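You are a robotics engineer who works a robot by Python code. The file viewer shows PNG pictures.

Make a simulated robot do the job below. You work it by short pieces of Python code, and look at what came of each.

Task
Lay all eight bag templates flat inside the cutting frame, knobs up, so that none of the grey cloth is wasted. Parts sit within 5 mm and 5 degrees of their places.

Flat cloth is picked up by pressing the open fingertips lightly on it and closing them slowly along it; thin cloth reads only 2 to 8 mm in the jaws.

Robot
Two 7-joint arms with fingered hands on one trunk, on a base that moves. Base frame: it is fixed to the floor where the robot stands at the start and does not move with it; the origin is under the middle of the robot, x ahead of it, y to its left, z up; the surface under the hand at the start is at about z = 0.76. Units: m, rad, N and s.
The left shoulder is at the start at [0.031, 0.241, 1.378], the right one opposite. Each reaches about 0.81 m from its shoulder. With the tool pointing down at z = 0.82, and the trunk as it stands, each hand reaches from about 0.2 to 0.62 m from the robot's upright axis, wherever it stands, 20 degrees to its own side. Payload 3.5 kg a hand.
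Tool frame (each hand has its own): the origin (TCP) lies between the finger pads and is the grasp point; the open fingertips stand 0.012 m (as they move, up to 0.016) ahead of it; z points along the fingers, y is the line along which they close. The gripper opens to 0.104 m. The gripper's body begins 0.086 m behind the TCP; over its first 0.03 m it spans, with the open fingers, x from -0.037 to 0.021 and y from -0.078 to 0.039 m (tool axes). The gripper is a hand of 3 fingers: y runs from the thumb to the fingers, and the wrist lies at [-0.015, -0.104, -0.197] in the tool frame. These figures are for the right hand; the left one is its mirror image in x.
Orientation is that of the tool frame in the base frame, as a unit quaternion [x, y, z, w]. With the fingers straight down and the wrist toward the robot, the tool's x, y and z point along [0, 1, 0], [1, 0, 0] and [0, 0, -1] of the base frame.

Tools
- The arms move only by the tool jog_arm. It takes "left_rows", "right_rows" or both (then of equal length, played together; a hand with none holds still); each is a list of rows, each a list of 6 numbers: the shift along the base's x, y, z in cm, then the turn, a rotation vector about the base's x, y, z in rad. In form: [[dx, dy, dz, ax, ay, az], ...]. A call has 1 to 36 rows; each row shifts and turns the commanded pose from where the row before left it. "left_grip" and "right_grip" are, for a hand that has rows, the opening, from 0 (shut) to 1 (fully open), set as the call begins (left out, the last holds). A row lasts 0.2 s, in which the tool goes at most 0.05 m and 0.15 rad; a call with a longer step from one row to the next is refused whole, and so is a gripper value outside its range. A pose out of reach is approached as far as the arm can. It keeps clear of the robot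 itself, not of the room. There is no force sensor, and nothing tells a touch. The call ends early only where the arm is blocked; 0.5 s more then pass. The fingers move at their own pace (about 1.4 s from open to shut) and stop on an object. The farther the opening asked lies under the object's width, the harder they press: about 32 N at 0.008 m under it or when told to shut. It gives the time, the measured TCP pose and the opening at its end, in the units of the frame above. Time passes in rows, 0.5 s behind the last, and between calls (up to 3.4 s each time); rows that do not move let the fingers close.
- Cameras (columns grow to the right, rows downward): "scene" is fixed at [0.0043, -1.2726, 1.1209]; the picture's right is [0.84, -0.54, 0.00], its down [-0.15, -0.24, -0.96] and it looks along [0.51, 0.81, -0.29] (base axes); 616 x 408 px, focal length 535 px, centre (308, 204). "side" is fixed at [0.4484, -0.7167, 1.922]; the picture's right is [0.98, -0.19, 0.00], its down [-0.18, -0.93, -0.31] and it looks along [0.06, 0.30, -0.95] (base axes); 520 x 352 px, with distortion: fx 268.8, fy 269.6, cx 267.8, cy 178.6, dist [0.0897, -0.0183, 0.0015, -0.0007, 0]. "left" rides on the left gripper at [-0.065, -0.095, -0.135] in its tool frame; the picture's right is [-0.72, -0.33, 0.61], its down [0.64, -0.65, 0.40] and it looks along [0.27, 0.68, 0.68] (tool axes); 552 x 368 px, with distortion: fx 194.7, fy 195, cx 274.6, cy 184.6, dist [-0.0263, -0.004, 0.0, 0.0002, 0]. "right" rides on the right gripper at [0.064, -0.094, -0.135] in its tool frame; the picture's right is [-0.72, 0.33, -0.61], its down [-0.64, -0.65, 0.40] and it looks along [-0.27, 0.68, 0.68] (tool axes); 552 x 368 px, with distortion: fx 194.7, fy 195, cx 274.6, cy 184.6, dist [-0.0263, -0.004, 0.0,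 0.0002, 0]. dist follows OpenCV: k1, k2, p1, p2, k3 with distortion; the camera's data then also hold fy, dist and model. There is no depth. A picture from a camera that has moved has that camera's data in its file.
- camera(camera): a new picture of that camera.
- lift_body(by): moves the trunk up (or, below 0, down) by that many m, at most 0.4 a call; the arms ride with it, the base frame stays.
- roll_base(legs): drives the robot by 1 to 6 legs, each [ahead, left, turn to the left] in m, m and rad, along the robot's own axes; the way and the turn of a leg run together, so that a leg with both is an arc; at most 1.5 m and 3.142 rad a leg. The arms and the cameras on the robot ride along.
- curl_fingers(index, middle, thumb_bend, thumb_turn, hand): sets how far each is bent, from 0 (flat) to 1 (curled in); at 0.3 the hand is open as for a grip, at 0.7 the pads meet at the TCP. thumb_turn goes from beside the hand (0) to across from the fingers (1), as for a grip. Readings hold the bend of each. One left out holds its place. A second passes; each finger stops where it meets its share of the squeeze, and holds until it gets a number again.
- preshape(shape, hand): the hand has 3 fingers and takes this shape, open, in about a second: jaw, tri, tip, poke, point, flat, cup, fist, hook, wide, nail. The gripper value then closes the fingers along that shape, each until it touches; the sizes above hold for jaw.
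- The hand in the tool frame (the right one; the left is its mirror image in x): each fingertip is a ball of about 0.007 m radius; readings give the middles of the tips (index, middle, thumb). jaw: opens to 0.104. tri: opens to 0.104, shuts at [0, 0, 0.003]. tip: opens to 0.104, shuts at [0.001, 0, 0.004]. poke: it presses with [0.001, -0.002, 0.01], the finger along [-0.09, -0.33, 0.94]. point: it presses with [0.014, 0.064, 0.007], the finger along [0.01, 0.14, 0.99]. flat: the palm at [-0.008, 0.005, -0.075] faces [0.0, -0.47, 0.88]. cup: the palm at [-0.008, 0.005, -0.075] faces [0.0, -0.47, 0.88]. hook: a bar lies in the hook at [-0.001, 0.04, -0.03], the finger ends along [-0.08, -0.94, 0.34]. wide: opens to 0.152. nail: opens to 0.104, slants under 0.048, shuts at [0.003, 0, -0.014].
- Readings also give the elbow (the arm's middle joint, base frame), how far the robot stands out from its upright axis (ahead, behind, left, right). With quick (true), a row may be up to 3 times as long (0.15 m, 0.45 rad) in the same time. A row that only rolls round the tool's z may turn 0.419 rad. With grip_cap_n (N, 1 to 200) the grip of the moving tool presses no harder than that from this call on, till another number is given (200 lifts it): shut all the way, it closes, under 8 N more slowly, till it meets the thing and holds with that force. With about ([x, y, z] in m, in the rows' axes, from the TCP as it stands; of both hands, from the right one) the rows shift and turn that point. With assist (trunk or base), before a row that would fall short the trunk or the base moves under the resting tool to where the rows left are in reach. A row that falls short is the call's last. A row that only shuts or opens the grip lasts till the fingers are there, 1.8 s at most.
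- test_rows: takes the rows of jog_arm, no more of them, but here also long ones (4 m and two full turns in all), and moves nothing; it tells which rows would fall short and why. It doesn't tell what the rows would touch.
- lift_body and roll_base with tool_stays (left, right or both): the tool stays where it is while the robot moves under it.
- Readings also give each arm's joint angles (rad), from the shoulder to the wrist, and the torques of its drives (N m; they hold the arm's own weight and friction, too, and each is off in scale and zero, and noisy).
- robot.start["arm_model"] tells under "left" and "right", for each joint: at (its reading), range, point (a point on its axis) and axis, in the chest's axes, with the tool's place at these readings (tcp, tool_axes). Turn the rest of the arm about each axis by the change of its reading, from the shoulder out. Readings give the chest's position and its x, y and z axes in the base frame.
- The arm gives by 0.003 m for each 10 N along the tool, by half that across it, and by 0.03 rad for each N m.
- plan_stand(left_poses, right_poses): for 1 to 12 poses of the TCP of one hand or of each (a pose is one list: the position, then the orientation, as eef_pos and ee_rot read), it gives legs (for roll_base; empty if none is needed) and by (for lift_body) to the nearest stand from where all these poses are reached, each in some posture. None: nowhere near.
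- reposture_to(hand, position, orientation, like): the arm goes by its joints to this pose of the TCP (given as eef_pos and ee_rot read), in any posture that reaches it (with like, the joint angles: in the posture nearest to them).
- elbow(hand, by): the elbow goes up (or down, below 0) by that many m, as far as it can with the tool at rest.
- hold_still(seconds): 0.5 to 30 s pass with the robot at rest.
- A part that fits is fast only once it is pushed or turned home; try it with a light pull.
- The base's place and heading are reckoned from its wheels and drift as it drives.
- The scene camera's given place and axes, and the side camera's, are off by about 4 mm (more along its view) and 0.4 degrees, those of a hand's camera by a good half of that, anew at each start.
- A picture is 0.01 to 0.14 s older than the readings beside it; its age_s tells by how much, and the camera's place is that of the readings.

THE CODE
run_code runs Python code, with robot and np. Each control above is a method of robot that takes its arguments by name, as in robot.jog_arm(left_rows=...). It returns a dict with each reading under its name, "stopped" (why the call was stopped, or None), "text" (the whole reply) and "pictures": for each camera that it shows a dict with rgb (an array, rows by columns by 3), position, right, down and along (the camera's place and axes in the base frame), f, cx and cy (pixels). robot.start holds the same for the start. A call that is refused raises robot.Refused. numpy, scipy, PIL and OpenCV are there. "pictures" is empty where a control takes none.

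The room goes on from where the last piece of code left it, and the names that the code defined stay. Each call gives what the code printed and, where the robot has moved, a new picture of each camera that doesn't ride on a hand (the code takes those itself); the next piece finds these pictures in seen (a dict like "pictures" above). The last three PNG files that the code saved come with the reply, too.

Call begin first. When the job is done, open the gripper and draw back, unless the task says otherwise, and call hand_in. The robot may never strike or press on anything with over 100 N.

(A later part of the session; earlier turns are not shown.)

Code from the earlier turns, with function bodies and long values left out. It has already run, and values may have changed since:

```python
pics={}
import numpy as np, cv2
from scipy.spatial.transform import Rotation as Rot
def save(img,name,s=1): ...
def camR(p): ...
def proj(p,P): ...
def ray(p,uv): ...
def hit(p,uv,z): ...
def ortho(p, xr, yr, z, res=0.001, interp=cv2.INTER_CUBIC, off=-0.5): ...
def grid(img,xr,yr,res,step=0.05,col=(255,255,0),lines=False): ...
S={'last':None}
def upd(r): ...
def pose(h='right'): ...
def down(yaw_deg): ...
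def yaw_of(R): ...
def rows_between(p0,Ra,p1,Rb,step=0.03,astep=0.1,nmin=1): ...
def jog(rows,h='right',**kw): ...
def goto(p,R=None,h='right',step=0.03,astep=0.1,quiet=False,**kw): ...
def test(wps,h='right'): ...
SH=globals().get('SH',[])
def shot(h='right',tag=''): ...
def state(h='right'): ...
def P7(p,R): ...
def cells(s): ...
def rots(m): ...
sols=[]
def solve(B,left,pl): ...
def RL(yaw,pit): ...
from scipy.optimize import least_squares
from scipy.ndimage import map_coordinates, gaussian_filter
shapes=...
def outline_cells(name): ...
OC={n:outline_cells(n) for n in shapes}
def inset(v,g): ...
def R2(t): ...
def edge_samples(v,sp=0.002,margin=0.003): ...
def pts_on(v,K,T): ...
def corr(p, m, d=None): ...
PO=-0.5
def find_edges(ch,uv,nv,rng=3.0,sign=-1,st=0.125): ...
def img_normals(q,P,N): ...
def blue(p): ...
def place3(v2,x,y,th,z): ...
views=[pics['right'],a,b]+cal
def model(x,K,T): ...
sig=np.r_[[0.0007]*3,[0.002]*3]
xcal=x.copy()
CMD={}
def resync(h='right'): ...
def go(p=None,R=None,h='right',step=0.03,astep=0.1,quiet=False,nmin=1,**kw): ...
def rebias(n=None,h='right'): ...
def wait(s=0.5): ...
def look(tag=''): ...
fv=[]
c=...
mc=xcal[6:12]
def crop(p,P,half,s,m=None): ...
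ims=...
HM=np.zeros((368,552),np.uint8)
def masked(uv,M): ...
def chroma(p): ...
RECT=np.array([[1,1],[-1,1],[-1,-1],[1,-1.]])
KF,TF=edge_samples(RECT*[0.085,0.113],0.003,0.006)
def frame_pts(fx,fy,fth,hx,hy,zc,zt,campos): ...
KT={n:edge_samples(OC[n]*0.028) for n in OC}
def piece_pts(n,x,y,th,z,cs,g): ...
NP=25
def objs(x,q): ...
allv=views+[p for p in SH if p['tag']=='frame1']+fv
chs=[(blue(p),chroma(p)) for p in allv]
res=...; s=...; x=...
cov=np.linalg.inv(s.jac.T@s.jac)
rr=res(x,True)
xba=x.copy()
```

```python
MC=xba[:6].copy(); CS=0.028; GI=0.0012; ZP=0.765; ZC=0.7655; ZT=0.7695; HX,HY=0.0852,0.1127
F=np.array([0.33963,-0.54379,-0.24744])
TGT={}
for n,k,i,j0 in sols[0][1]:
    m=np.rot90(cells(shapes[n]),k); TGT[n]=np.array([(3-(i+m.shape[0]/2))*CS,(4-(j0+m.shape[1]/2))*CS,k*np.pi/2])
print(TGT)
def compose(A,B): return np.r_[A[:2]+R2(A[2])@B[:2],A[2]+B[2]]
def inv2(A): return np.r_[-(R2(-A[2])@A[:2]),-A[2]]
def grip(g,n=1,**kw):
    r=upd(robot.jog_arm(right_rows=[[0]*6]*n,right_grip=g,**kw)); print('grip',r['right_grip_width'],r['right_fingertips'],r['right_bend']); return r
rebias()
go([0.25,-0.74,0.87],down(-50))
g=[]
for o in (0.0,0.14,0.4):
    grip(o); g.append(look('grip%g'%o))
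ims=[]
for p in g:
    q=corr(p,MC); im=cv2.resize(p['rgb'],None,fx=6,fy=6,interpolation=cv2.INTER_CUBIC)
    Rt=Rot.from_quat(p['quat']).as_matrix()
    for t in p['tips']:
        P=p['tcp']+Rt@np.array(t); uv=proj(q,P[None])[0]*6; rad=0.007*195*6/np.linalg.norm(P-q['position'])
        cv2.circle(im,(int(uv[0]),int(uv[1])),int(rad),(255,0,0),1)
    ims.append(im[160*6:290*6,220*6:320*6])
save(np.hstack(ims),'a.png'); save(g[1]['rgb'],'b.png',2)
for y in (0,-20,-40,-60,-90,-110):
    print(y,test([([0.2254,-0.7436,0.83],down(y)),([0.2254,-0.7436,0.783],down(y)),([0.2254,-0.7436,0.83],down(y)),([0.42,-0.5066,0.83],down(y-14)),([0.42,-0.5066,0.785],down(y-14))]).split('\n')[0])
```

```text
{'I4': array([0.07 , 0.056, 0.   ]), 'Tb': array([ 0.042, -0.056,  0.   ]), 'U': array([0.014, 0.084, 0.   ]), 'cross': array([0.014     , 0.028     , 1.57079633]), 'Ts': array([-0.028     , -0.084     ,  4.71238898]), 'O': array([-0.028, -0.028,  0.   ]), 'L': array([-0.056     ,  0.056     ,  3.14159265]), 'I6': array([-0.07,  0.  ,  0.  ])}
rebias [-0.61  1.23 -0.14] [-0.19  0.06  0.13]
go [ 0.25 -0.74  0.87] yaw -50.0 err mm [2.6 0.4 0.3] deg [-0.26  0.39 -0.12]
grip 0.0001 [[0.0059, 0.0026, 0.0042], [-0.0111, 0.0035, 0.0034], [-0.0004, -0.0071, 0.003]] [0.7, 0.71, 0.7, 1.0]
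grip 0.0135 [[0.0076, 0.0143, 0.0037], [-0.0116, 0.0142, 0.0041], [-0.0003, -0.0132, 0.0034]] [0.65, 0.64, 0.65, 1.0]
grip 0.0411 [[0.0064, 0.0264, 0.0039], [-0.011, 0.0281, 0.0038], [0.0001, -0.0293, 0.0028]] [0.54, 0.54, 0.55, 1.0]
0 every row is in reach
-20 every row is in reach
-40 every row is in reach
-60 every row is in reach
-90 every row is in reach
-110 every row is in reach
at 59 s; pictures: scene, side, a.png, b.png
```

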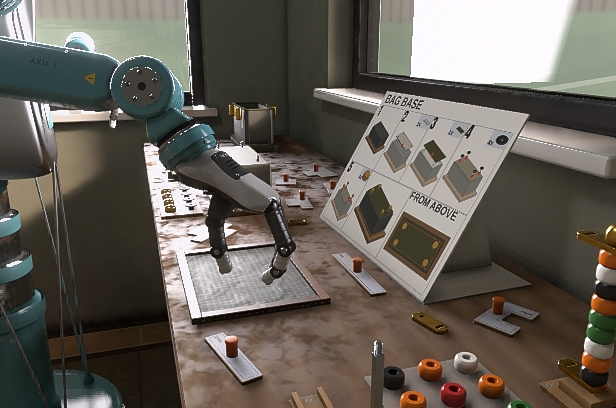

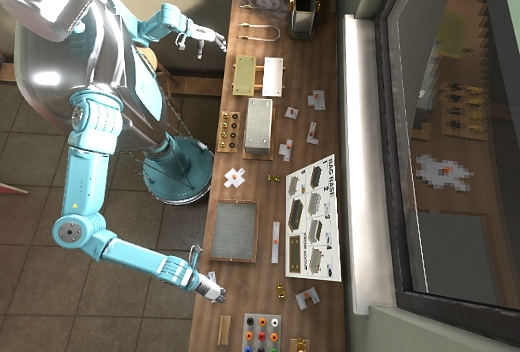

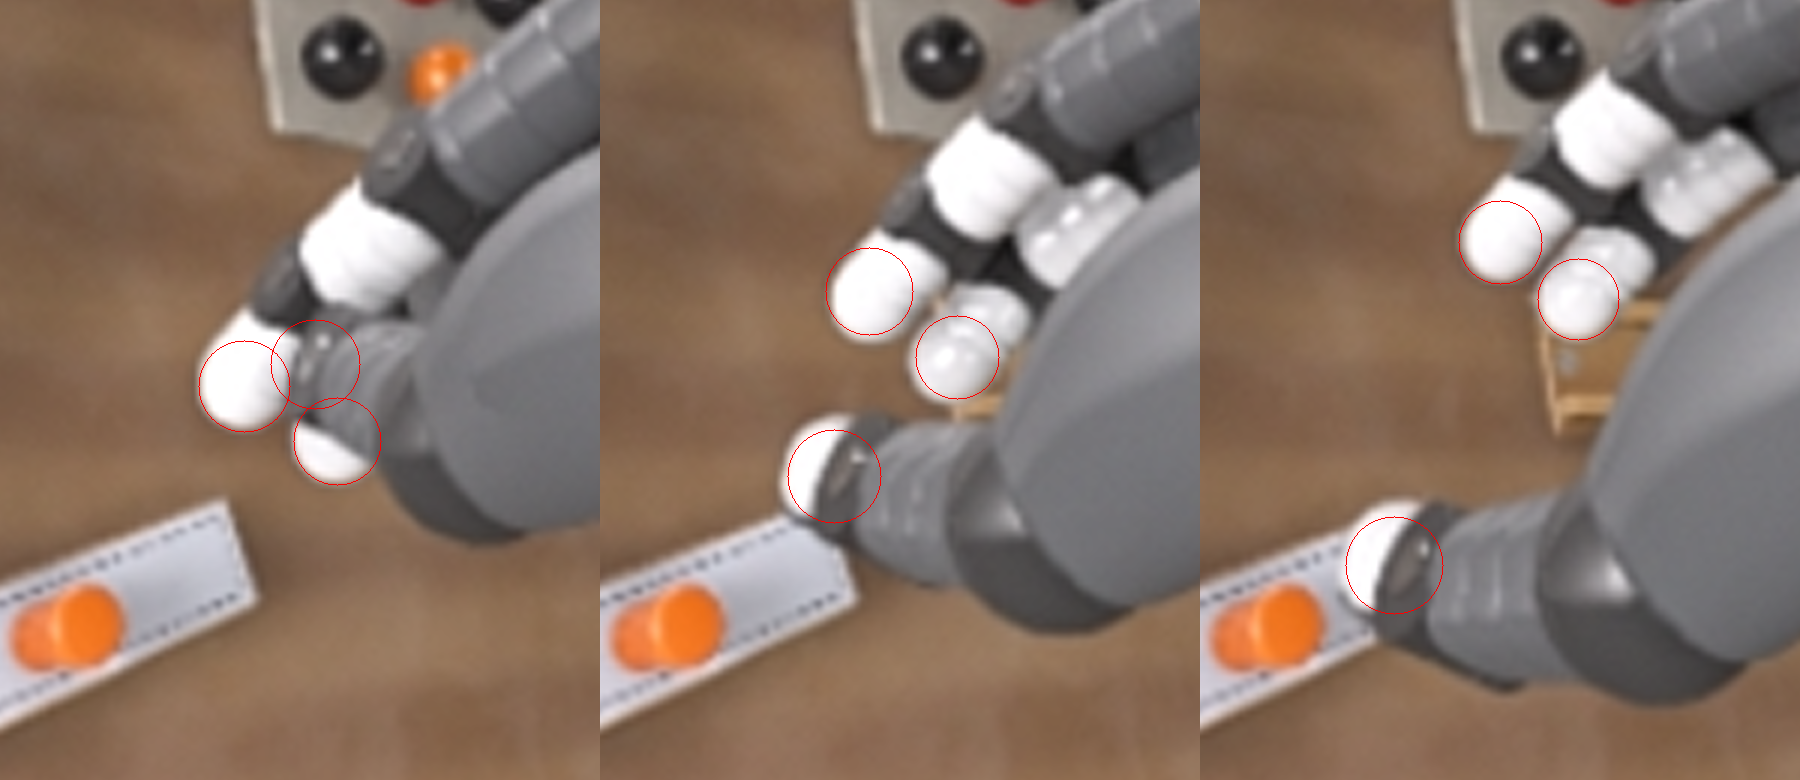

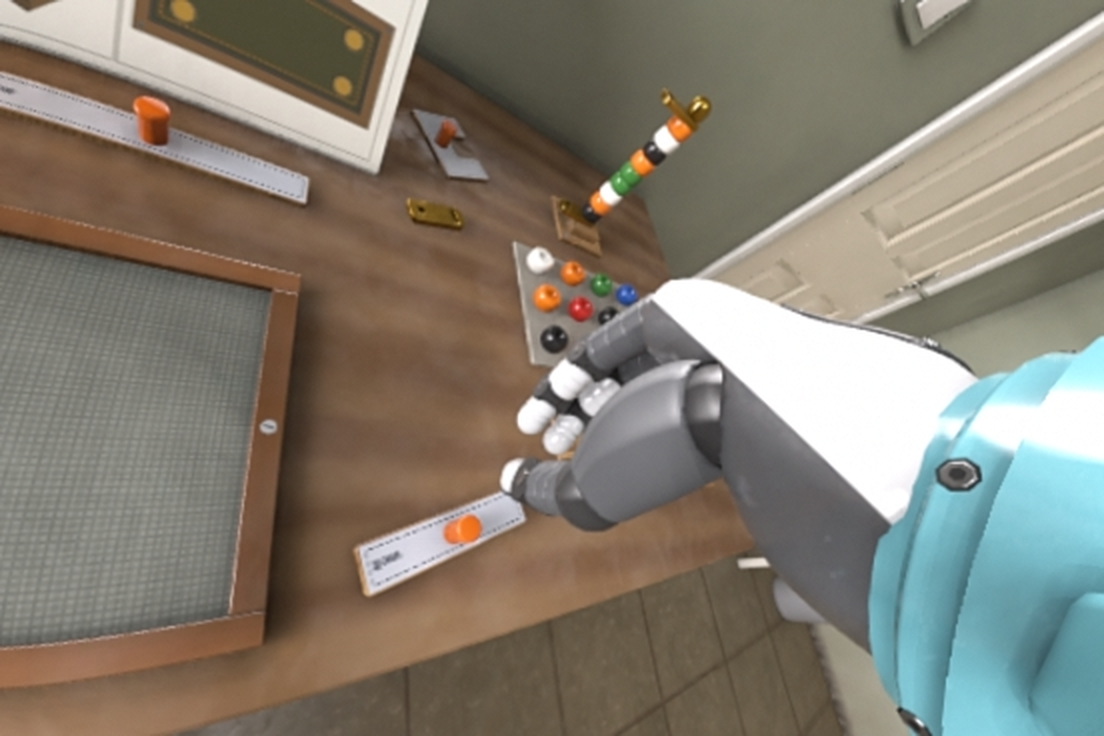

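```python
# camera mount in the tool frame (averaged)
ts=[];Rs=[]
for p in SH:
    if p.get('cam')=='right':
        q=corr(p,MC); Rt=Rot.from_quat(p['quat']).as_matrix(); ts.append(Rt.T@(q['position']-p['tcp'])); Rs.append(Rt.T@camR(q).T)
TM=np.mean(ts,0); RM=Rot.from_matrix(np.array(Rs)).mean().as_matrix(); print(TM,np.std(ts,0))
KNOB={'cross':np.zeros(2),'I6':np.zeros(2),'I4':np.zeros(2),'O':np.zeros(2),'U':np.array([0,0.014]),'L':np.array([-0.014,-0.014]),'Ts':np.array([0.014,0.014]),'Tb':np.array([0,0.014])}
lib5 = r'''
KR,KH=0.007,0.024
def tool_of(q):
    Rt=camR(q).T@RM.T; return np.asarray(q['position'])-Rt@TM, Rot.from_matrix(Rt)
def cam_at(p,tp,Rt):
    q={k:p[k] for k in ('f','cx','cy','fy','dist','rgb','id') if k in p}; Rt=Rt.as_matrix()
    q['position']=tp+Rt@TM; q['right'],q['down'],q['along']=(Rt@RM).T; q['tcp']=tp; return q
def pose6(x,y,th,z): return np.array([x,y,z,0,0,th])
def M6(s): return Rot.from_rotvec([s[3],s[4],0]).as_matrix()@Rot.from_euler('z',s[5]).as_matrix()
def piece6(n,s,g=None):
    P,N=pts_on(inset(OC[n]*CS,GI if g is None else g),*KT[n]); M=M6(s)
    return np.c_[P,np.zeros(len(P))]@M.T+s[:3], np.c_[N,np.zeros(len(P))]@M.T
def poly6(n,s,g=None,dz=0):
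    v=inset(OC[n]*CS,GI if g is None else g); K,T=edge_samples(v,0.004,0.0); P,_=pts_on(v,K,T)
    return np.c_[P,np.full(len(P),dz)]@M6(s).T+s[:3]
def knob6(n,s,r=None,h=None):
    a=np.linspace(0,2*np.pi,24,endpoint=False); r=r or KR; h=h or KH
    ring=np.c_[r*np.cos(a),r*np.sin(a)]+KNOB[n]
    return np.r_[np.c_[ring,0*a],np.c_[ring,0*a+h]]@M6(s).T+s[:3]
def knobpos(n,s): return M6(s)@np.r_[KNOB[n],0]+s[:3]
def fillm(M,uv,hull=False):
    if (np.abs(uv)>3000).any(): return
    pts=np.round((uv+PO)*8).astype(np.int32)
    if hull: pts=cv2.convexHull(pts)
    cv2.fillPoly(M,[pts],1,shift=3)
HB=np.zeros((368,552),np.uint8)
cv2.fillPoly(HB,[np.array([(572,520),(562,460),(580,415),(575,345),(600,320),(650,285),(690,268),(830,305),(990,360),(1104,325),(1104,736),(880,736),(855,640),(770,590),(720,520),(705,485),(625,535),(595,545)])//2],1)
def handmask(p):
    q=cam_at(p,np.zeros(3),Rot.identity()); M=HB.copy()
    tips=np.array(p['tips']); uv=proj(q,tips)+PO
    for k,(base,w) in enumerate([((335,157),10),((335,175),10),((310,232),13)]):
        a=tuple(int(round(v)) for v in uv[k]); cv2.circle(M,a,w,1,-1)
        if k<2:
            mid=(a[0]+17,a[1]-22); cv2.line(M,a,mid,1,2*w+2); cv2.line(M,mid,base,1,2*w+4)
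        else:
            mid=(a[0]+36,a[1]+ (12 if tips[2][1]>-0.04 else -20)); cv2.line(M,a,mid,1,2*w+6); cv2.line(M,mid,base,1,54)
    return M
def fit(p,free={},fixed={},held=None,Fr=None,Ffree=False,camfree=True,rngs=(4,2.5,1.5),draw=None,verbose=True,sigc=None,zfree=False):
    """free: name->pose6 (x,y,yaw fitted); fixed: name->pose6; held: (name,pose6) all six fitted; Fr: frame pose"""
    q0=corr(p,MC); q0['tcp']=tool_of(q0)[0]
    if 'ch' not in p: p['ch']=(blue(p),chroma(p))
    hm=handmask(p); names=list(free)
    def unpack(x):
        q=corr(q0,np.zeros(6),x[:6]); O={n:np.array(s,float) for n,s in fixed.items()}
        for k,n in enumerate(names):
            s=np.array(free[n],float); s[[0,1,5]]+=x[15+3*k:18+3*k]; O[n]=s
        if held: O[held[0]]=np.array(held[1],float)+x[6:12]
        return q,O,(None if Fr is None else Fr+x[12:15])
    def geo(x):
        q,O,Fx=unpack(x); G={n:piece6(n,s) for n,s in O.items()}
        if Fx is not None: G['F']=frame_pts(*Fx,HX,HY,ZC,ZT,q0['position'])
        return q,O,Fx,G
    x=np.zeros(15+3*len(names))
    sg=np.r_[(sig if sigc is None else sigc) if camfree else [1e-7]*6,[0.01,0.01,0.004,0.05,0.05,0.2],[0.03,0.03,0.1] if Ffree else [1e-7]*3,[0.02,0.02,0.2]*len(names)]
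    for rng in rngs:
        q,O,Fx,G=geo(x); km=np.zeros_like(hm)
        for n,s in O.items(): fillm(km,proj(q,knob6(n,s,0.0095,0.026)),True)
        pm={}
        for n,s in O.items():
            m=np.zeros_like(hm); fillm(m,proj(q,poly6(n,s,-0.0005))); fillm(m,proj(q,poly6(n,s,-0.0005,-0.0045))); pm[n]=m
        obs={}
        for n,(P,N) in G.items():
            uv,nv=img_normals(q,P,N); M=hm|km
            if held and n!=held[0] and (n=='F' or O[held[0]][2]>O[n][2]+0.001): M=M|cv2.dilate(pm[held[0]],np.ones((3,3),np.uint8))
            if n=='F':
                for m in pm.values(): M=M|cv2.dilate(m,np.ones((5,5),np.uint8))
            e,g,ok=find_edges(p['ch'][1 if n=='F' else 0],uv,nv,rng,sign=1 if n=='F' else -1)
            ok&=~masked(uv,M)&(g>(4 if n=='F' else 10))&(np.linalg.norm(P-q['position'],axis=1)<0.6)
            obs[n]=(e,nv,ok)
        def res(x,split=False):
            q,O,Fx,G=geo(x); r={}
            for n,(P,N) in G.items():
                e,nv,ok=obs[n]; r[n]=((proj(q,P[ok])-e[ok])*nv[ok]).sum(1)/0.8 if ok.any() else np.zeros(0)
            if split: return r
            return np.concatenate(list(r.values()))
        from numpy.linalg import solve as _s
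        for _ in range(5):
            r=res(x); J=np.stack([(res(x+np.eye(len(x))[k]*1e-6)-r)/1e-6 if sg[k]>2e-7 else 0*r for k in range(len(x))],1)
            w=1/(1+(r/(0.5*max(1,rng/2)))**2)
            A=J.T@(J*w[:,None])+np.diag(1/sg**2); x=x-_s(A,J.T@(w*r)+x/sg**2)
    q,O,Fx,G=geo(x); rr=res(x,True); sd=np.sqrt(np.diag(np.linalg.inv(A)))
    if verbose: print(' fit d mm',np.round(x[:3]*1000,1),'deg',np.round(np.degrees(x[3:6]),2),{n:(len(r),round(0.8*float(np.median(np.abs(r))),2)) for n,r in rr.items() if len(r)})
    out=dict(q=q,O=O,F=Fx,sd=sd,obs=obs,x=x,tool=tool_of(q),n={n:len(r) for n,r in rr.items()})
    if draw:
        s_=4; im=cv2.resize(p['rgb'],None,fx=s_,fy=s_,interpolation=cv2.INTER_CUBIC)
        for n,(P,N) in G.items():
            uv=proj(q,P)*s_
            for k in range(len(uv)):
                if abs(uv[k]).max()<5000: cv2.circle(im,tuple(int(round(v-0.5)) for v in uv[k]),1,(0,200,0) if obs[n][2][k] else (255,0,255),-1)
        for n,s in O.items():
            uv=proj(q,knob6(n,s))*s_
            if abs(uv).max()<5000:
                for r_ in (uv[:24],uv[24:]): cv2.polylines(im,[np.round(r_).astype(np.int32)],True,(0,0,255),1)
        save(im[60*s_:368*s_,20*s_:400*s_],draw)
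    return out
def rel_tool(f,P): tp,Rt=f['tool']; return Rt.inv().apply(np.asarray(P)-tp)
'''
open('lib5.py','w').write(lib5); exec(lib5)
W={'I4':pose6(0.22542,-0.74356,0.0027,ZP),'I6':pose6(0.50022,-0.62652,-0.24842,ZP),'cross':pose6(0.37595,-0.31723,0.58589,ZP)}
GX=np.array([-0.002,0.0,0]) # knob axis in tool frame
R=down(-60); go(np.r_[W['I4'][:2],0.815]-R.apply(GX),R)
p=look('I4hover'); f=fit(p,free={'I4':W['I4']},Fr=F,draw='a.png')
print(f['O'],f['tool'][0],rel_tool(f,knobpos('I4',f['O']['I4'])))
```

```text
[ 0.06609725 -0.09264789 -0.13568351] [0.00085622 0.00098957 0.00071284]
go [ 0.2272 -0.7426  0.815 ] yaw -60.0 err mm [ 0.2 -1.5  1.8] deg [0.24 0.42 0.13]
 fit d mm [ 0.7  2.1 -1. ] deg [ 0.    0.05 -0.08] {'F': (87, 0.17)}
{'I4': array([ 0.22542, -0.74356,  0.765  ,  0.     ,  0.     ,  0.0027 ])} [ 0.22880816 -0.74317878  0.81665879] [-0.00280647 -0.00111089  0.05168312]
at 61 s; pictures: scene, side, a.png
```

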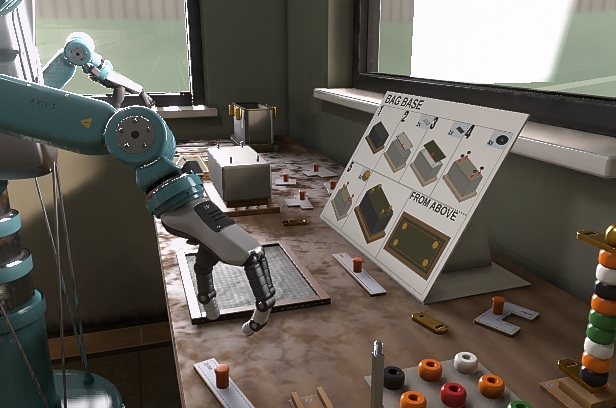

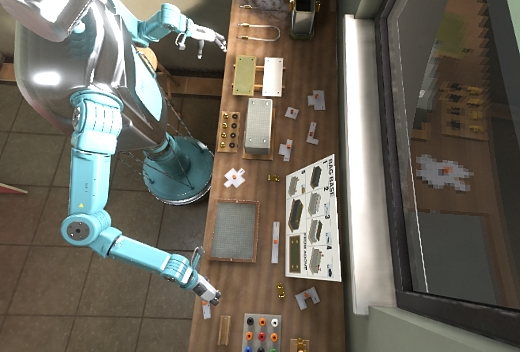

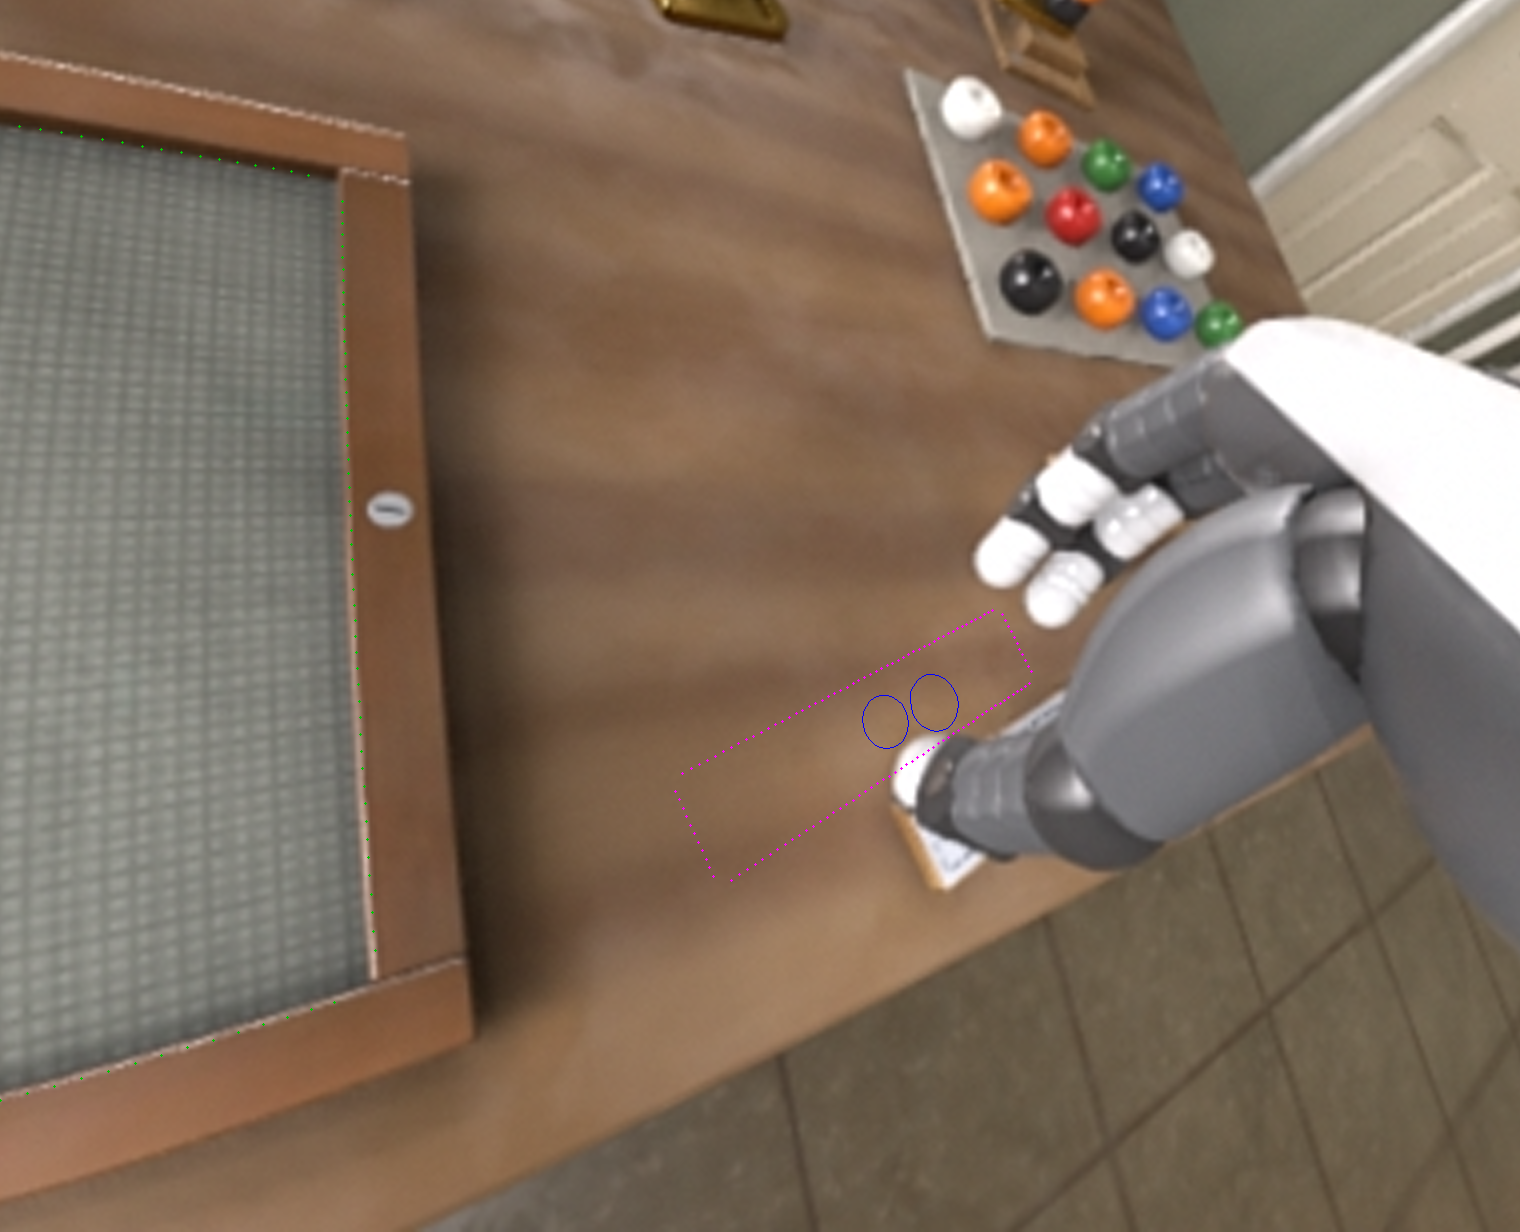

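```python
sc_prev=pics['scene']['rgb'].astype(int); sc_now=seen['scene']['rgb'].astype(int)
go(CMD['right'][0]+[0,0,0.05],step=0.015)
go([0.23,-0.82,0.865],down(-60),step=0.02)
p=look('I4again')
xr=(0.10,0.32); yr=(-0.95,-0.62)
save(grid(ortho(corr(p,MC),xr,yr,ZP,0.0003),xr,yr,0.0003,0.02),'a.png')
sd_=robot.camera(camera='side')['pictures']['side']
xr=(0.1,0.95); yr=(-1.05,0.3)
save(grid(ortho(sd_,xr,yr,0.765),xr,yr,0.001),'b.png')
```

```text
go [ 0.2272 -0.7426  0.865 ] yaw -60.0 err mm [-0.4 -0.8  0.6] deg [0.16 0.28 0.27]
go [ 0.23  -0.82   0.865] yaw -60.0 err mm [ 1.1 -2.   0.4] deg [0.24 0.42 0.13]
at 63 s; pictures: scene, side, a.png, b.png
```

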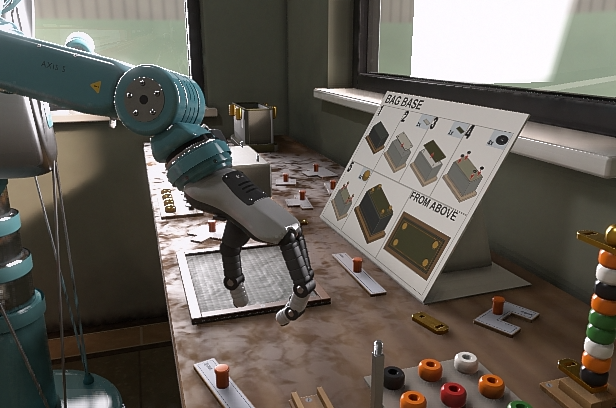

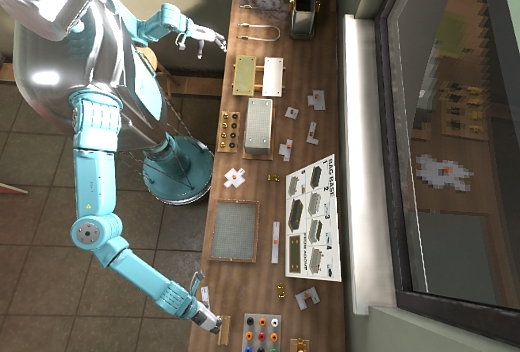

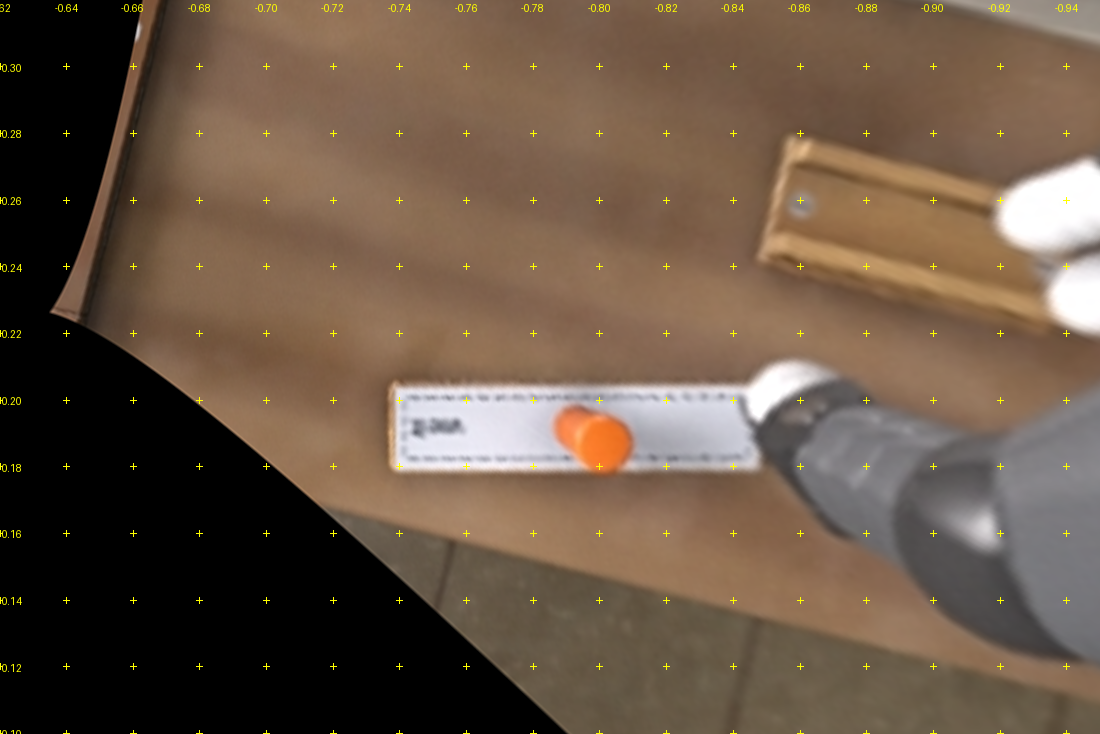

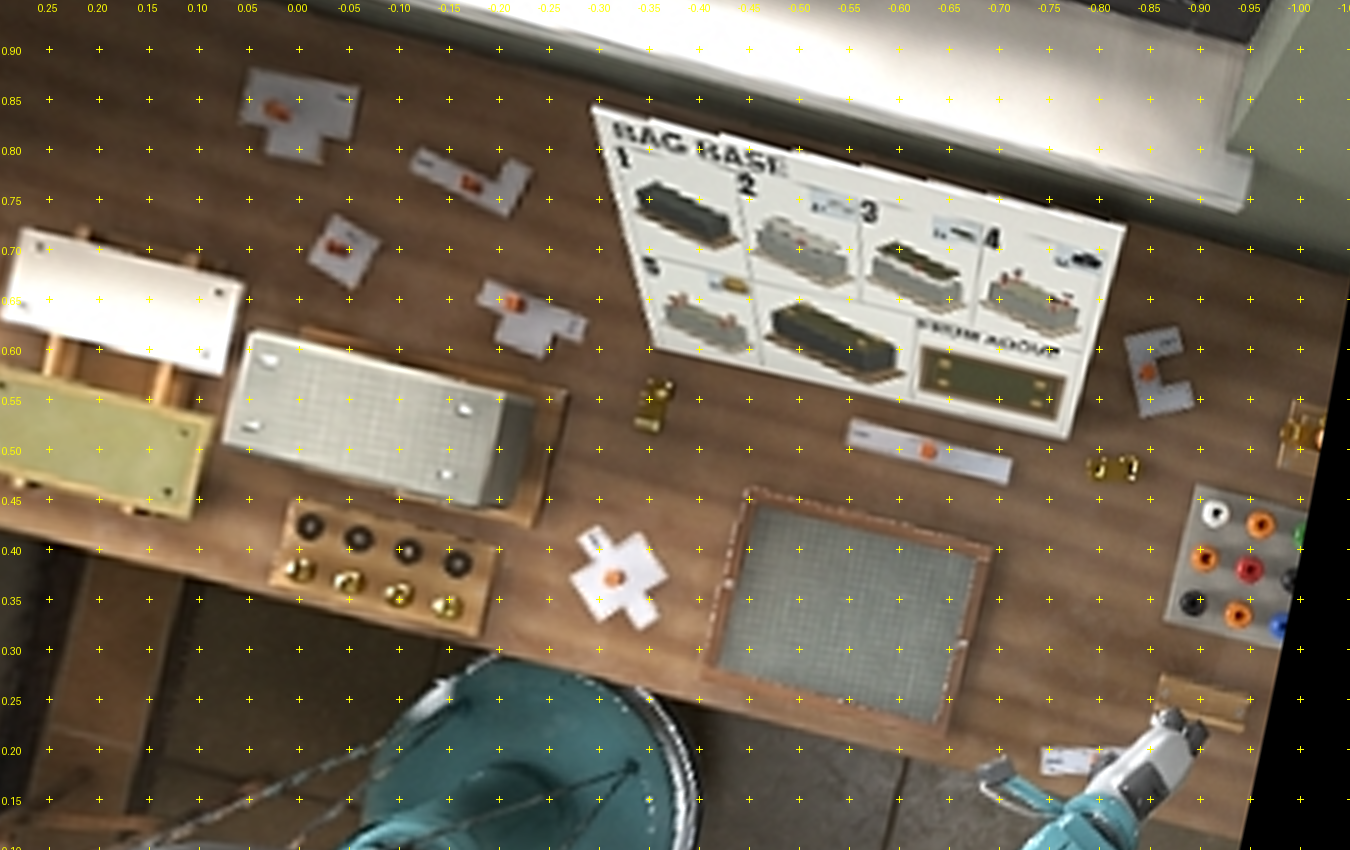

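```python
f=fit(p,free={'I4':pose6(0.192,-0.793,0.0,ZP)}); W['I4']=f['O']['I4']; print(W['I4'])
R=down(-60); go(np.r_[W['I4'][:2],0.84]-R.apply(GX),R,step=0.015)
go(np.r_[W['I4'][:2],0.812]-R.apply(GX),R,step=0.01)
p=look('I4hover'); f=fit(p,free={'I4':W['I4']},Fr=F,draw='a.png')
print(f['O'],f['tool'][0],rel_tool(f,knobpos('I4',f['O']['I4'])))
```

```text
fit d mm [0.  0.  0.3] deg [ 0.01  0.01 -0.  ] {'I4': (102, 0.09)}
[ 0.1915815  -0.79334156  0.765       0.          0.          0.00381085]
go [ 0.1933 -0.7923  0.84  ] yaw -60.0 err mm [-1.6 -1.2 -0.4] deg [-0.06  0.22  0.27]
go [ 0.1933 -0.7923  0.812 ] yaw -60.0 err mm [ 0.5 -0.9 -0.8] deg [0.13 0.39 0.27]
 fit d mm [0.2 0.4 1. ] deg [ 0.02 -0.02  0.02] {'I4': (103, 0.15), 'F': (18, 0.1)}
{'I4': array([ 0.19251325, -0.79352524,  0.765     ,  0.        ,  0.        ,
        0.00391933])} [ 0.19352507 -0.79355091  0.81221798] [-0.00063082 -0.00026073  0.0472239 ]
at 66 s; pictures: scene, side, a.png
```

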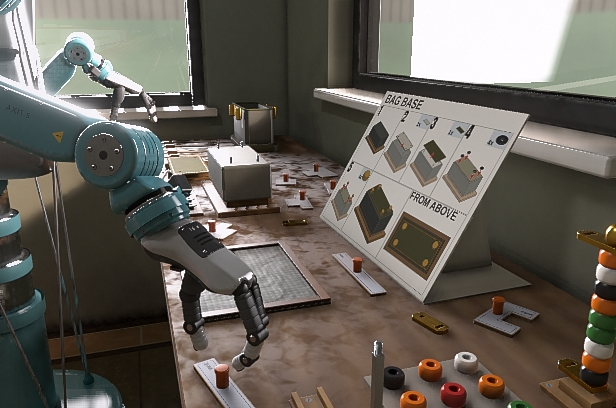

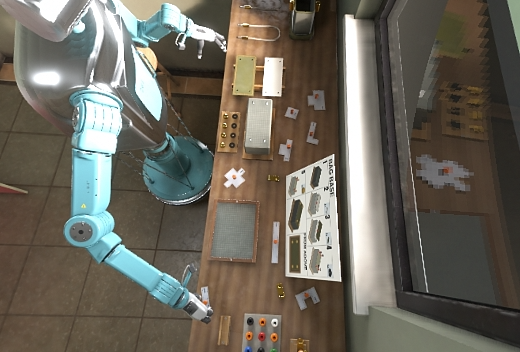

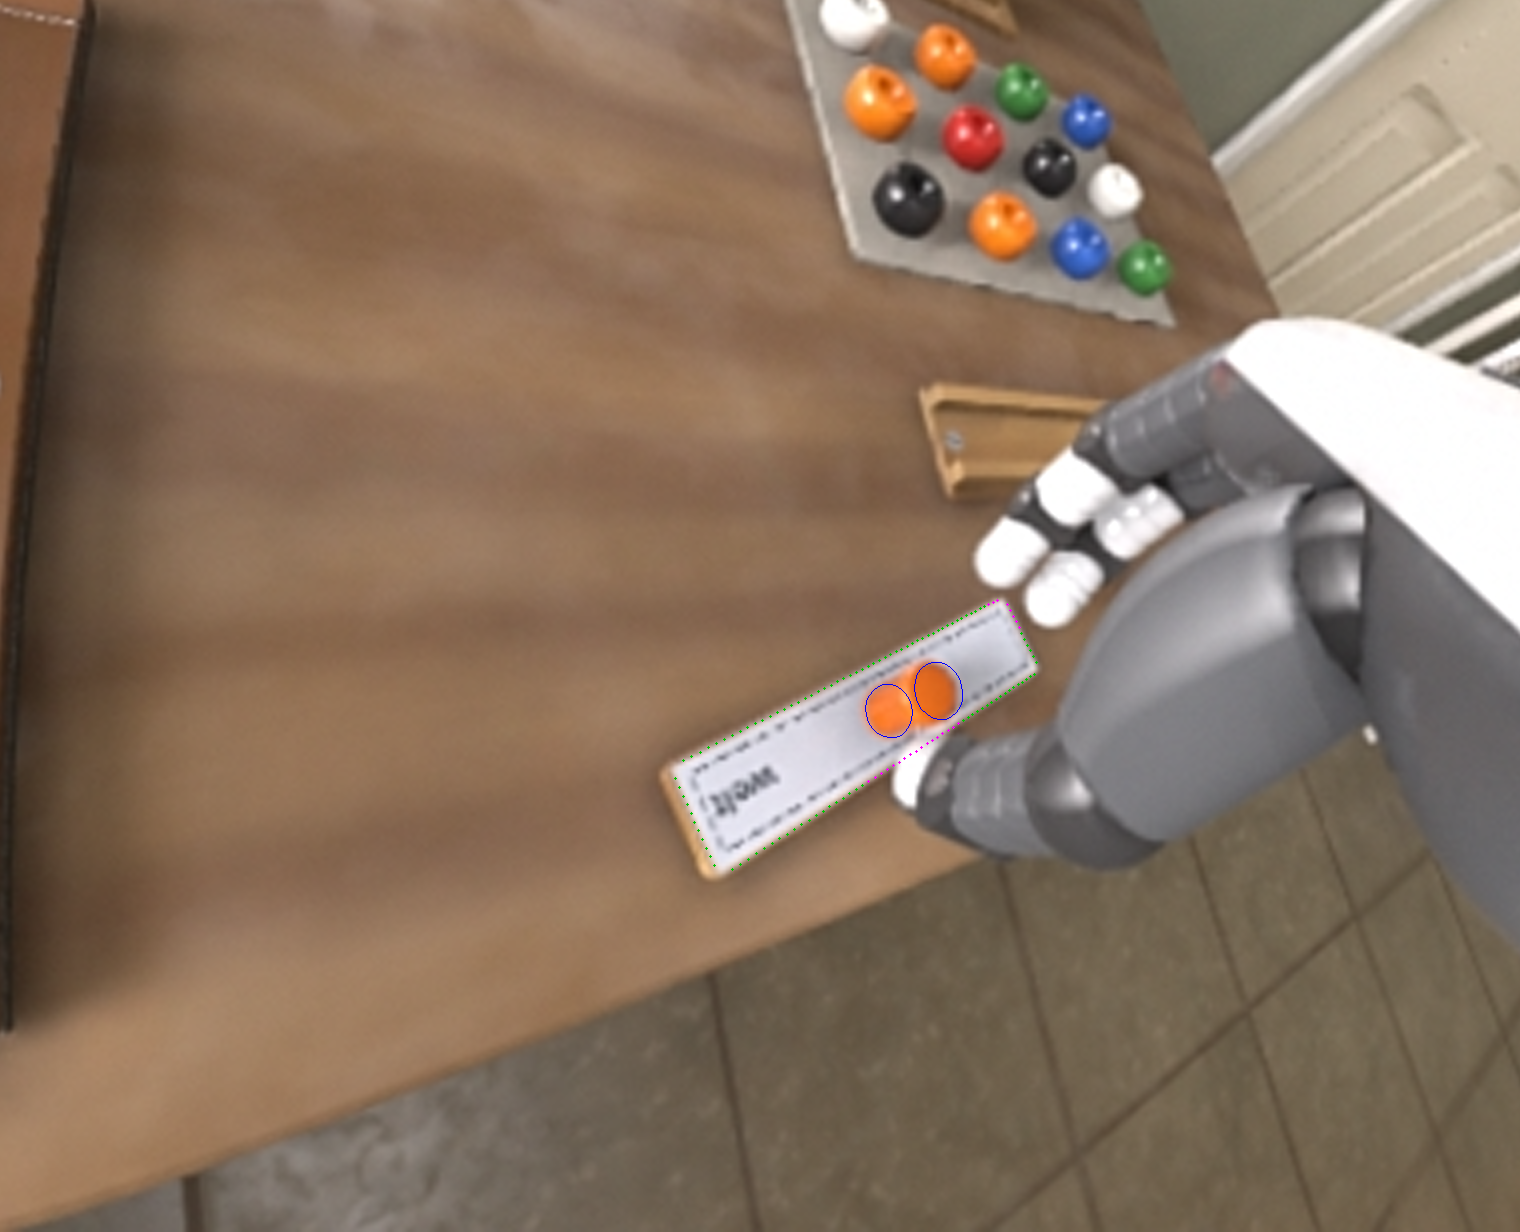

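```python
KH=0.0225
def center_on(n,f,h):
    # shift that puts the knob's foot at GX and h below the TCP
    tp,Rt=f['tool']; want=knobpos(n,f['O'][n])+[0,0,h]-Rt.apply(GX); return want-tp
W['I4']=f['O']['I4']
go(CMD['right'][0]+center_on('I4',f,0.016),step=0.008)
p=look('I4low'); f=fit(p,free={'I4':W['I4']}); print(rel_tool(f,knobpos('I4',f['O']['I4'])))
d=center_on('I4',f,0.016); print(d)
assert f['n']['I4']>30 and np.linalg.norm(d)<0.004
if np.linalg.norm(d[:2])>0.001: go(CMD['right'][0]+[d[0],d[1],0])
grip(0.0,grip_cap_n=15)
p=look('I4closed'); f=fit(p,held=('I4',f['O']['I4']),draw='a.png'); print(f['O'],rel_tool(f,knobpos('I4',f['O']['I4'])),f['sd'][6:12])
```

```text
go [ 0.194  -0.7913  0.7808] yaw -60.0 err mm [ 0.4 -0.3 -1.3] deg [0.24 0.42 0.13]
 fit d mm [ 0.  -0.   0.3] deg [0.01 0.   0.  ] {'I4': (60, 0.12)}
[-0.00322072 -0.00054275  0.01517946]
[-0.00142676 -0.00010879  0.0008292 ]
go [ 0.1926 -0.7914  0.7808] yaw -60.0 err mm [ 2.7 -0.3 -0.1] deg [0.16 0.28 0.13]
grip 0.0073 [[0.0057, 0.0099, 0.0043], [-0.0102, 0.0084, 0.0042], [0.0005, -0.0132, 0.0032]] [0.69, 0.69, 0.66, 1.0]
 fit d mm [-0.  0. -0.] deg [-0.  0. -0.] {'I4': (24, 0.49)}
{'I4': array([ 0.19464882, -0.79352673,  0.76505669,  0.00186005, -0.01373944,
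        0.03006638])} [-0.00109446  0.0020832   0.01506077] [0.00084107 0.00205994 0.00395057 0.04969402 0.04852037 0.01455103]
at 71 s; pictures: scene, side, a.png
```

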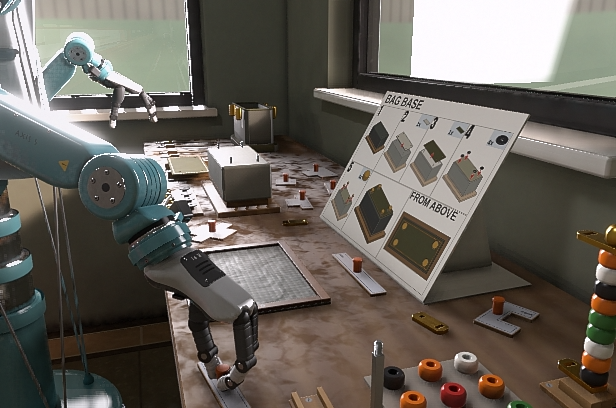

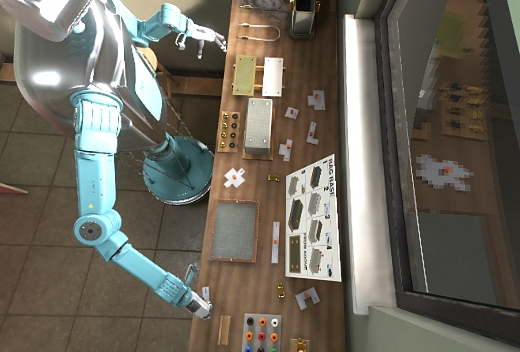

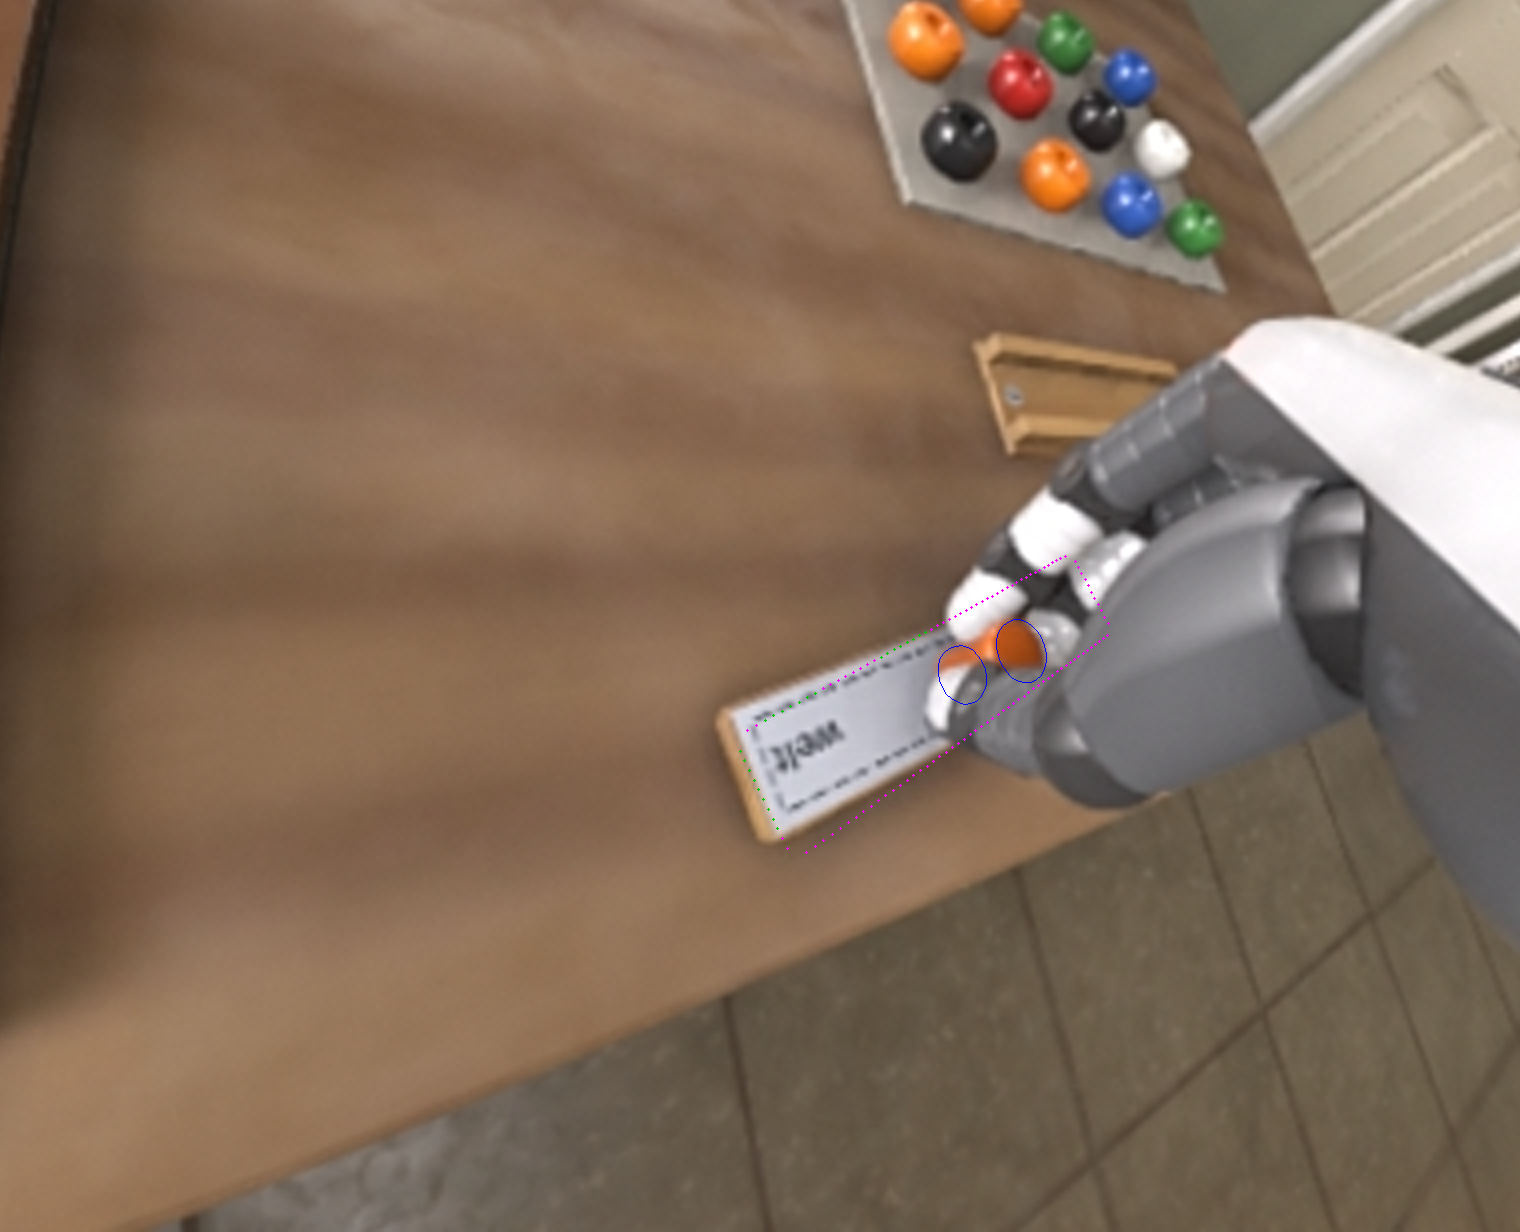

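```python
lib6 = r'''
def coarse(p,n,s0,q=None,dth=12,dxy=0.003,nth=25,nxy=7):
    q=q or corr(p,MC)
    if 'ch' not in p: p['ch']=(blue(p),chroma(p))
    B=gaussian_filter(p['ch'][0],0.6); hm=handmask(p) if p.get('cam')=='right' else np.zeros(B.shape,np.uint8)
    k0=knobpos(n,s0); best=(-1e9,None)
    for th in np.radians(np.linspace(-dth,dth,nth)):
        s=np.array(s0,float); s[5]+=th; s[:3]+=k0-knobpos(n,s); P,N=piece6(n,s)
        for dx in np.linspace(-dxy,dxy,nxy):
            for dy in np.linspace(-dxy,dxy,nxy):
                D=np.array([dx,dy,0]); a=proj(q,P+D-N*0.0012)+PO; b=proj(q,P+D+N*0.0012)+PO
                v=map_coordinates(B,[a[:,1],a[:,0]],order=1)-map_coordinates(B,[b[:,1],b[:,0]],order=1)
                ok=~masked(a,hm)&~masked(b,hm)&(a.min(1)>2)&(b.min(1)>2)&(a[:,1]<365)&(b[:,1]<365)
                sc=np.clip(v[ok],-30,200).sum()
                if sc>best[0]: best=(sc,np.r_[s[:3]+D,s[3:]])
    return best[1]
def to_tool(s,tool):
    tp,Rt=tool; return Rt.inv().apply(s[:3]-tp), Rt.inv()*Rot.from_matrix(M6(s))
def from_tool(H,tool):
    tp,Rt=tool; M=(Rt*H[1]).as_matrix(); z=M[:,2]; ax=np.cross([0,0,1.],z); sn=np.linalg.norm(ax)
    rv=ax/sn*np.arcsin(sn) if sn>1e-12 else np.zeros(3)
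    Y=Rot.from_rotvec(rv).inv().as_matrix()@M
    return np.r_[tp+Rt.apply(H[0]),rv[:2],np.arctan2(Y[1,0],Y[0,0])]
def tool0(p): return tool_of(corr(p,MC))
def show6(s): return 'xyz %s tilt %s yaw %.2f'%(np.round(s[:3]*1000,1),np.round(np.degrees(s[3:5]),2),np.degrees(s[5]))
'''
open('lib6.py','w').write(lib6); exec(lib6)
pc=p
s=coarse(pc,'I4',W['I4']); f=fit(pc,free={'I4':s},rngs=(2,1.5)); print(show6(f['O']['I4']),rel_tool(f,knobpos('I4',f['O']['I4'])))
H0=to_tool(f['O']['I4'],f['tool'])
f6=fit(pc,held=('I4',f['O']['I4']),rngs=(2,1.5)); print(show6(f6['O']['I4']),f6['sd'][6:12])
go(CMD['right'][0]+[0,0,0.03],step=0.008)
p=look('I4lift'); s=from_tool(H0,tool0(p)); print(show6(s))
f=fit(p,held=('I4',s),rngs=(3,2,1.5)); print(show6(f['O']['I4']),rel_tool(f,knobpos('I4',f['O']['I4'])))
print(S['last']['right_grip_width'],p['tips'])
def zoom(p,box=(185,180,305,285),s=6): return cv2.resize(p['rgb'][box[1]:box[3],box[0]:box[2]],None,fx=s,fy=s,interpolation=cv2.INTER_CUBIC)
save(np.hstack([zoom(pc),zoom(p)]),'a.png')
sc=robot.camera(camera='scene')['pictures']['scene']; save(crop(sc,s[:3],60,8),'b.png')
```

```text
fit d mm [0.  0.  0.5] deg [0.01 0.   0.  ] {'I4': (54, 0.15)}
xyz [ 193.8 -793.9  765. ] tilt [0. 0.] yaw -4.55 [-0.00202164  0.0019823   0.01559247]
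 fit d mm [-0.   0.   0.1] deg [ 0.  0. -0.] {'I4': (54, 0.08)}
xyz [ 193.9 -794.9  762.8] tilt [-0.64 -0.13] yaw -4.26 [0.00075185 0.00097155 0.00188676 0.04276354 0.04208815 0.00849892]
go [ 0.1926 -0.7914  0.8108] yaw -60.0 err mm [ 1.2 -1.4  0.7] deg [0.16 0.28 0.13]
xyz [ 192.4 -795.5  795.2] tilt [-0.03  0.05] yaw -4.53
 fit d mm [-0.   0.   0.1] deg [0. 0. 0.] {'I4': (53, 0.07)}
xyz [ 192.6 -797.1  793. ] tilt [-0.12  0.04] yaw -5.34 [-0.00269934  0.00343289  0.01787735]
0.0066 [[0.0076, 0.0091, 0.0033], [-0.0102, 0.0084, 0.0042], [0.0008, -0.0117, 0.0032]]
at 72 s; pictures: scene, side, a.png, b.png
```

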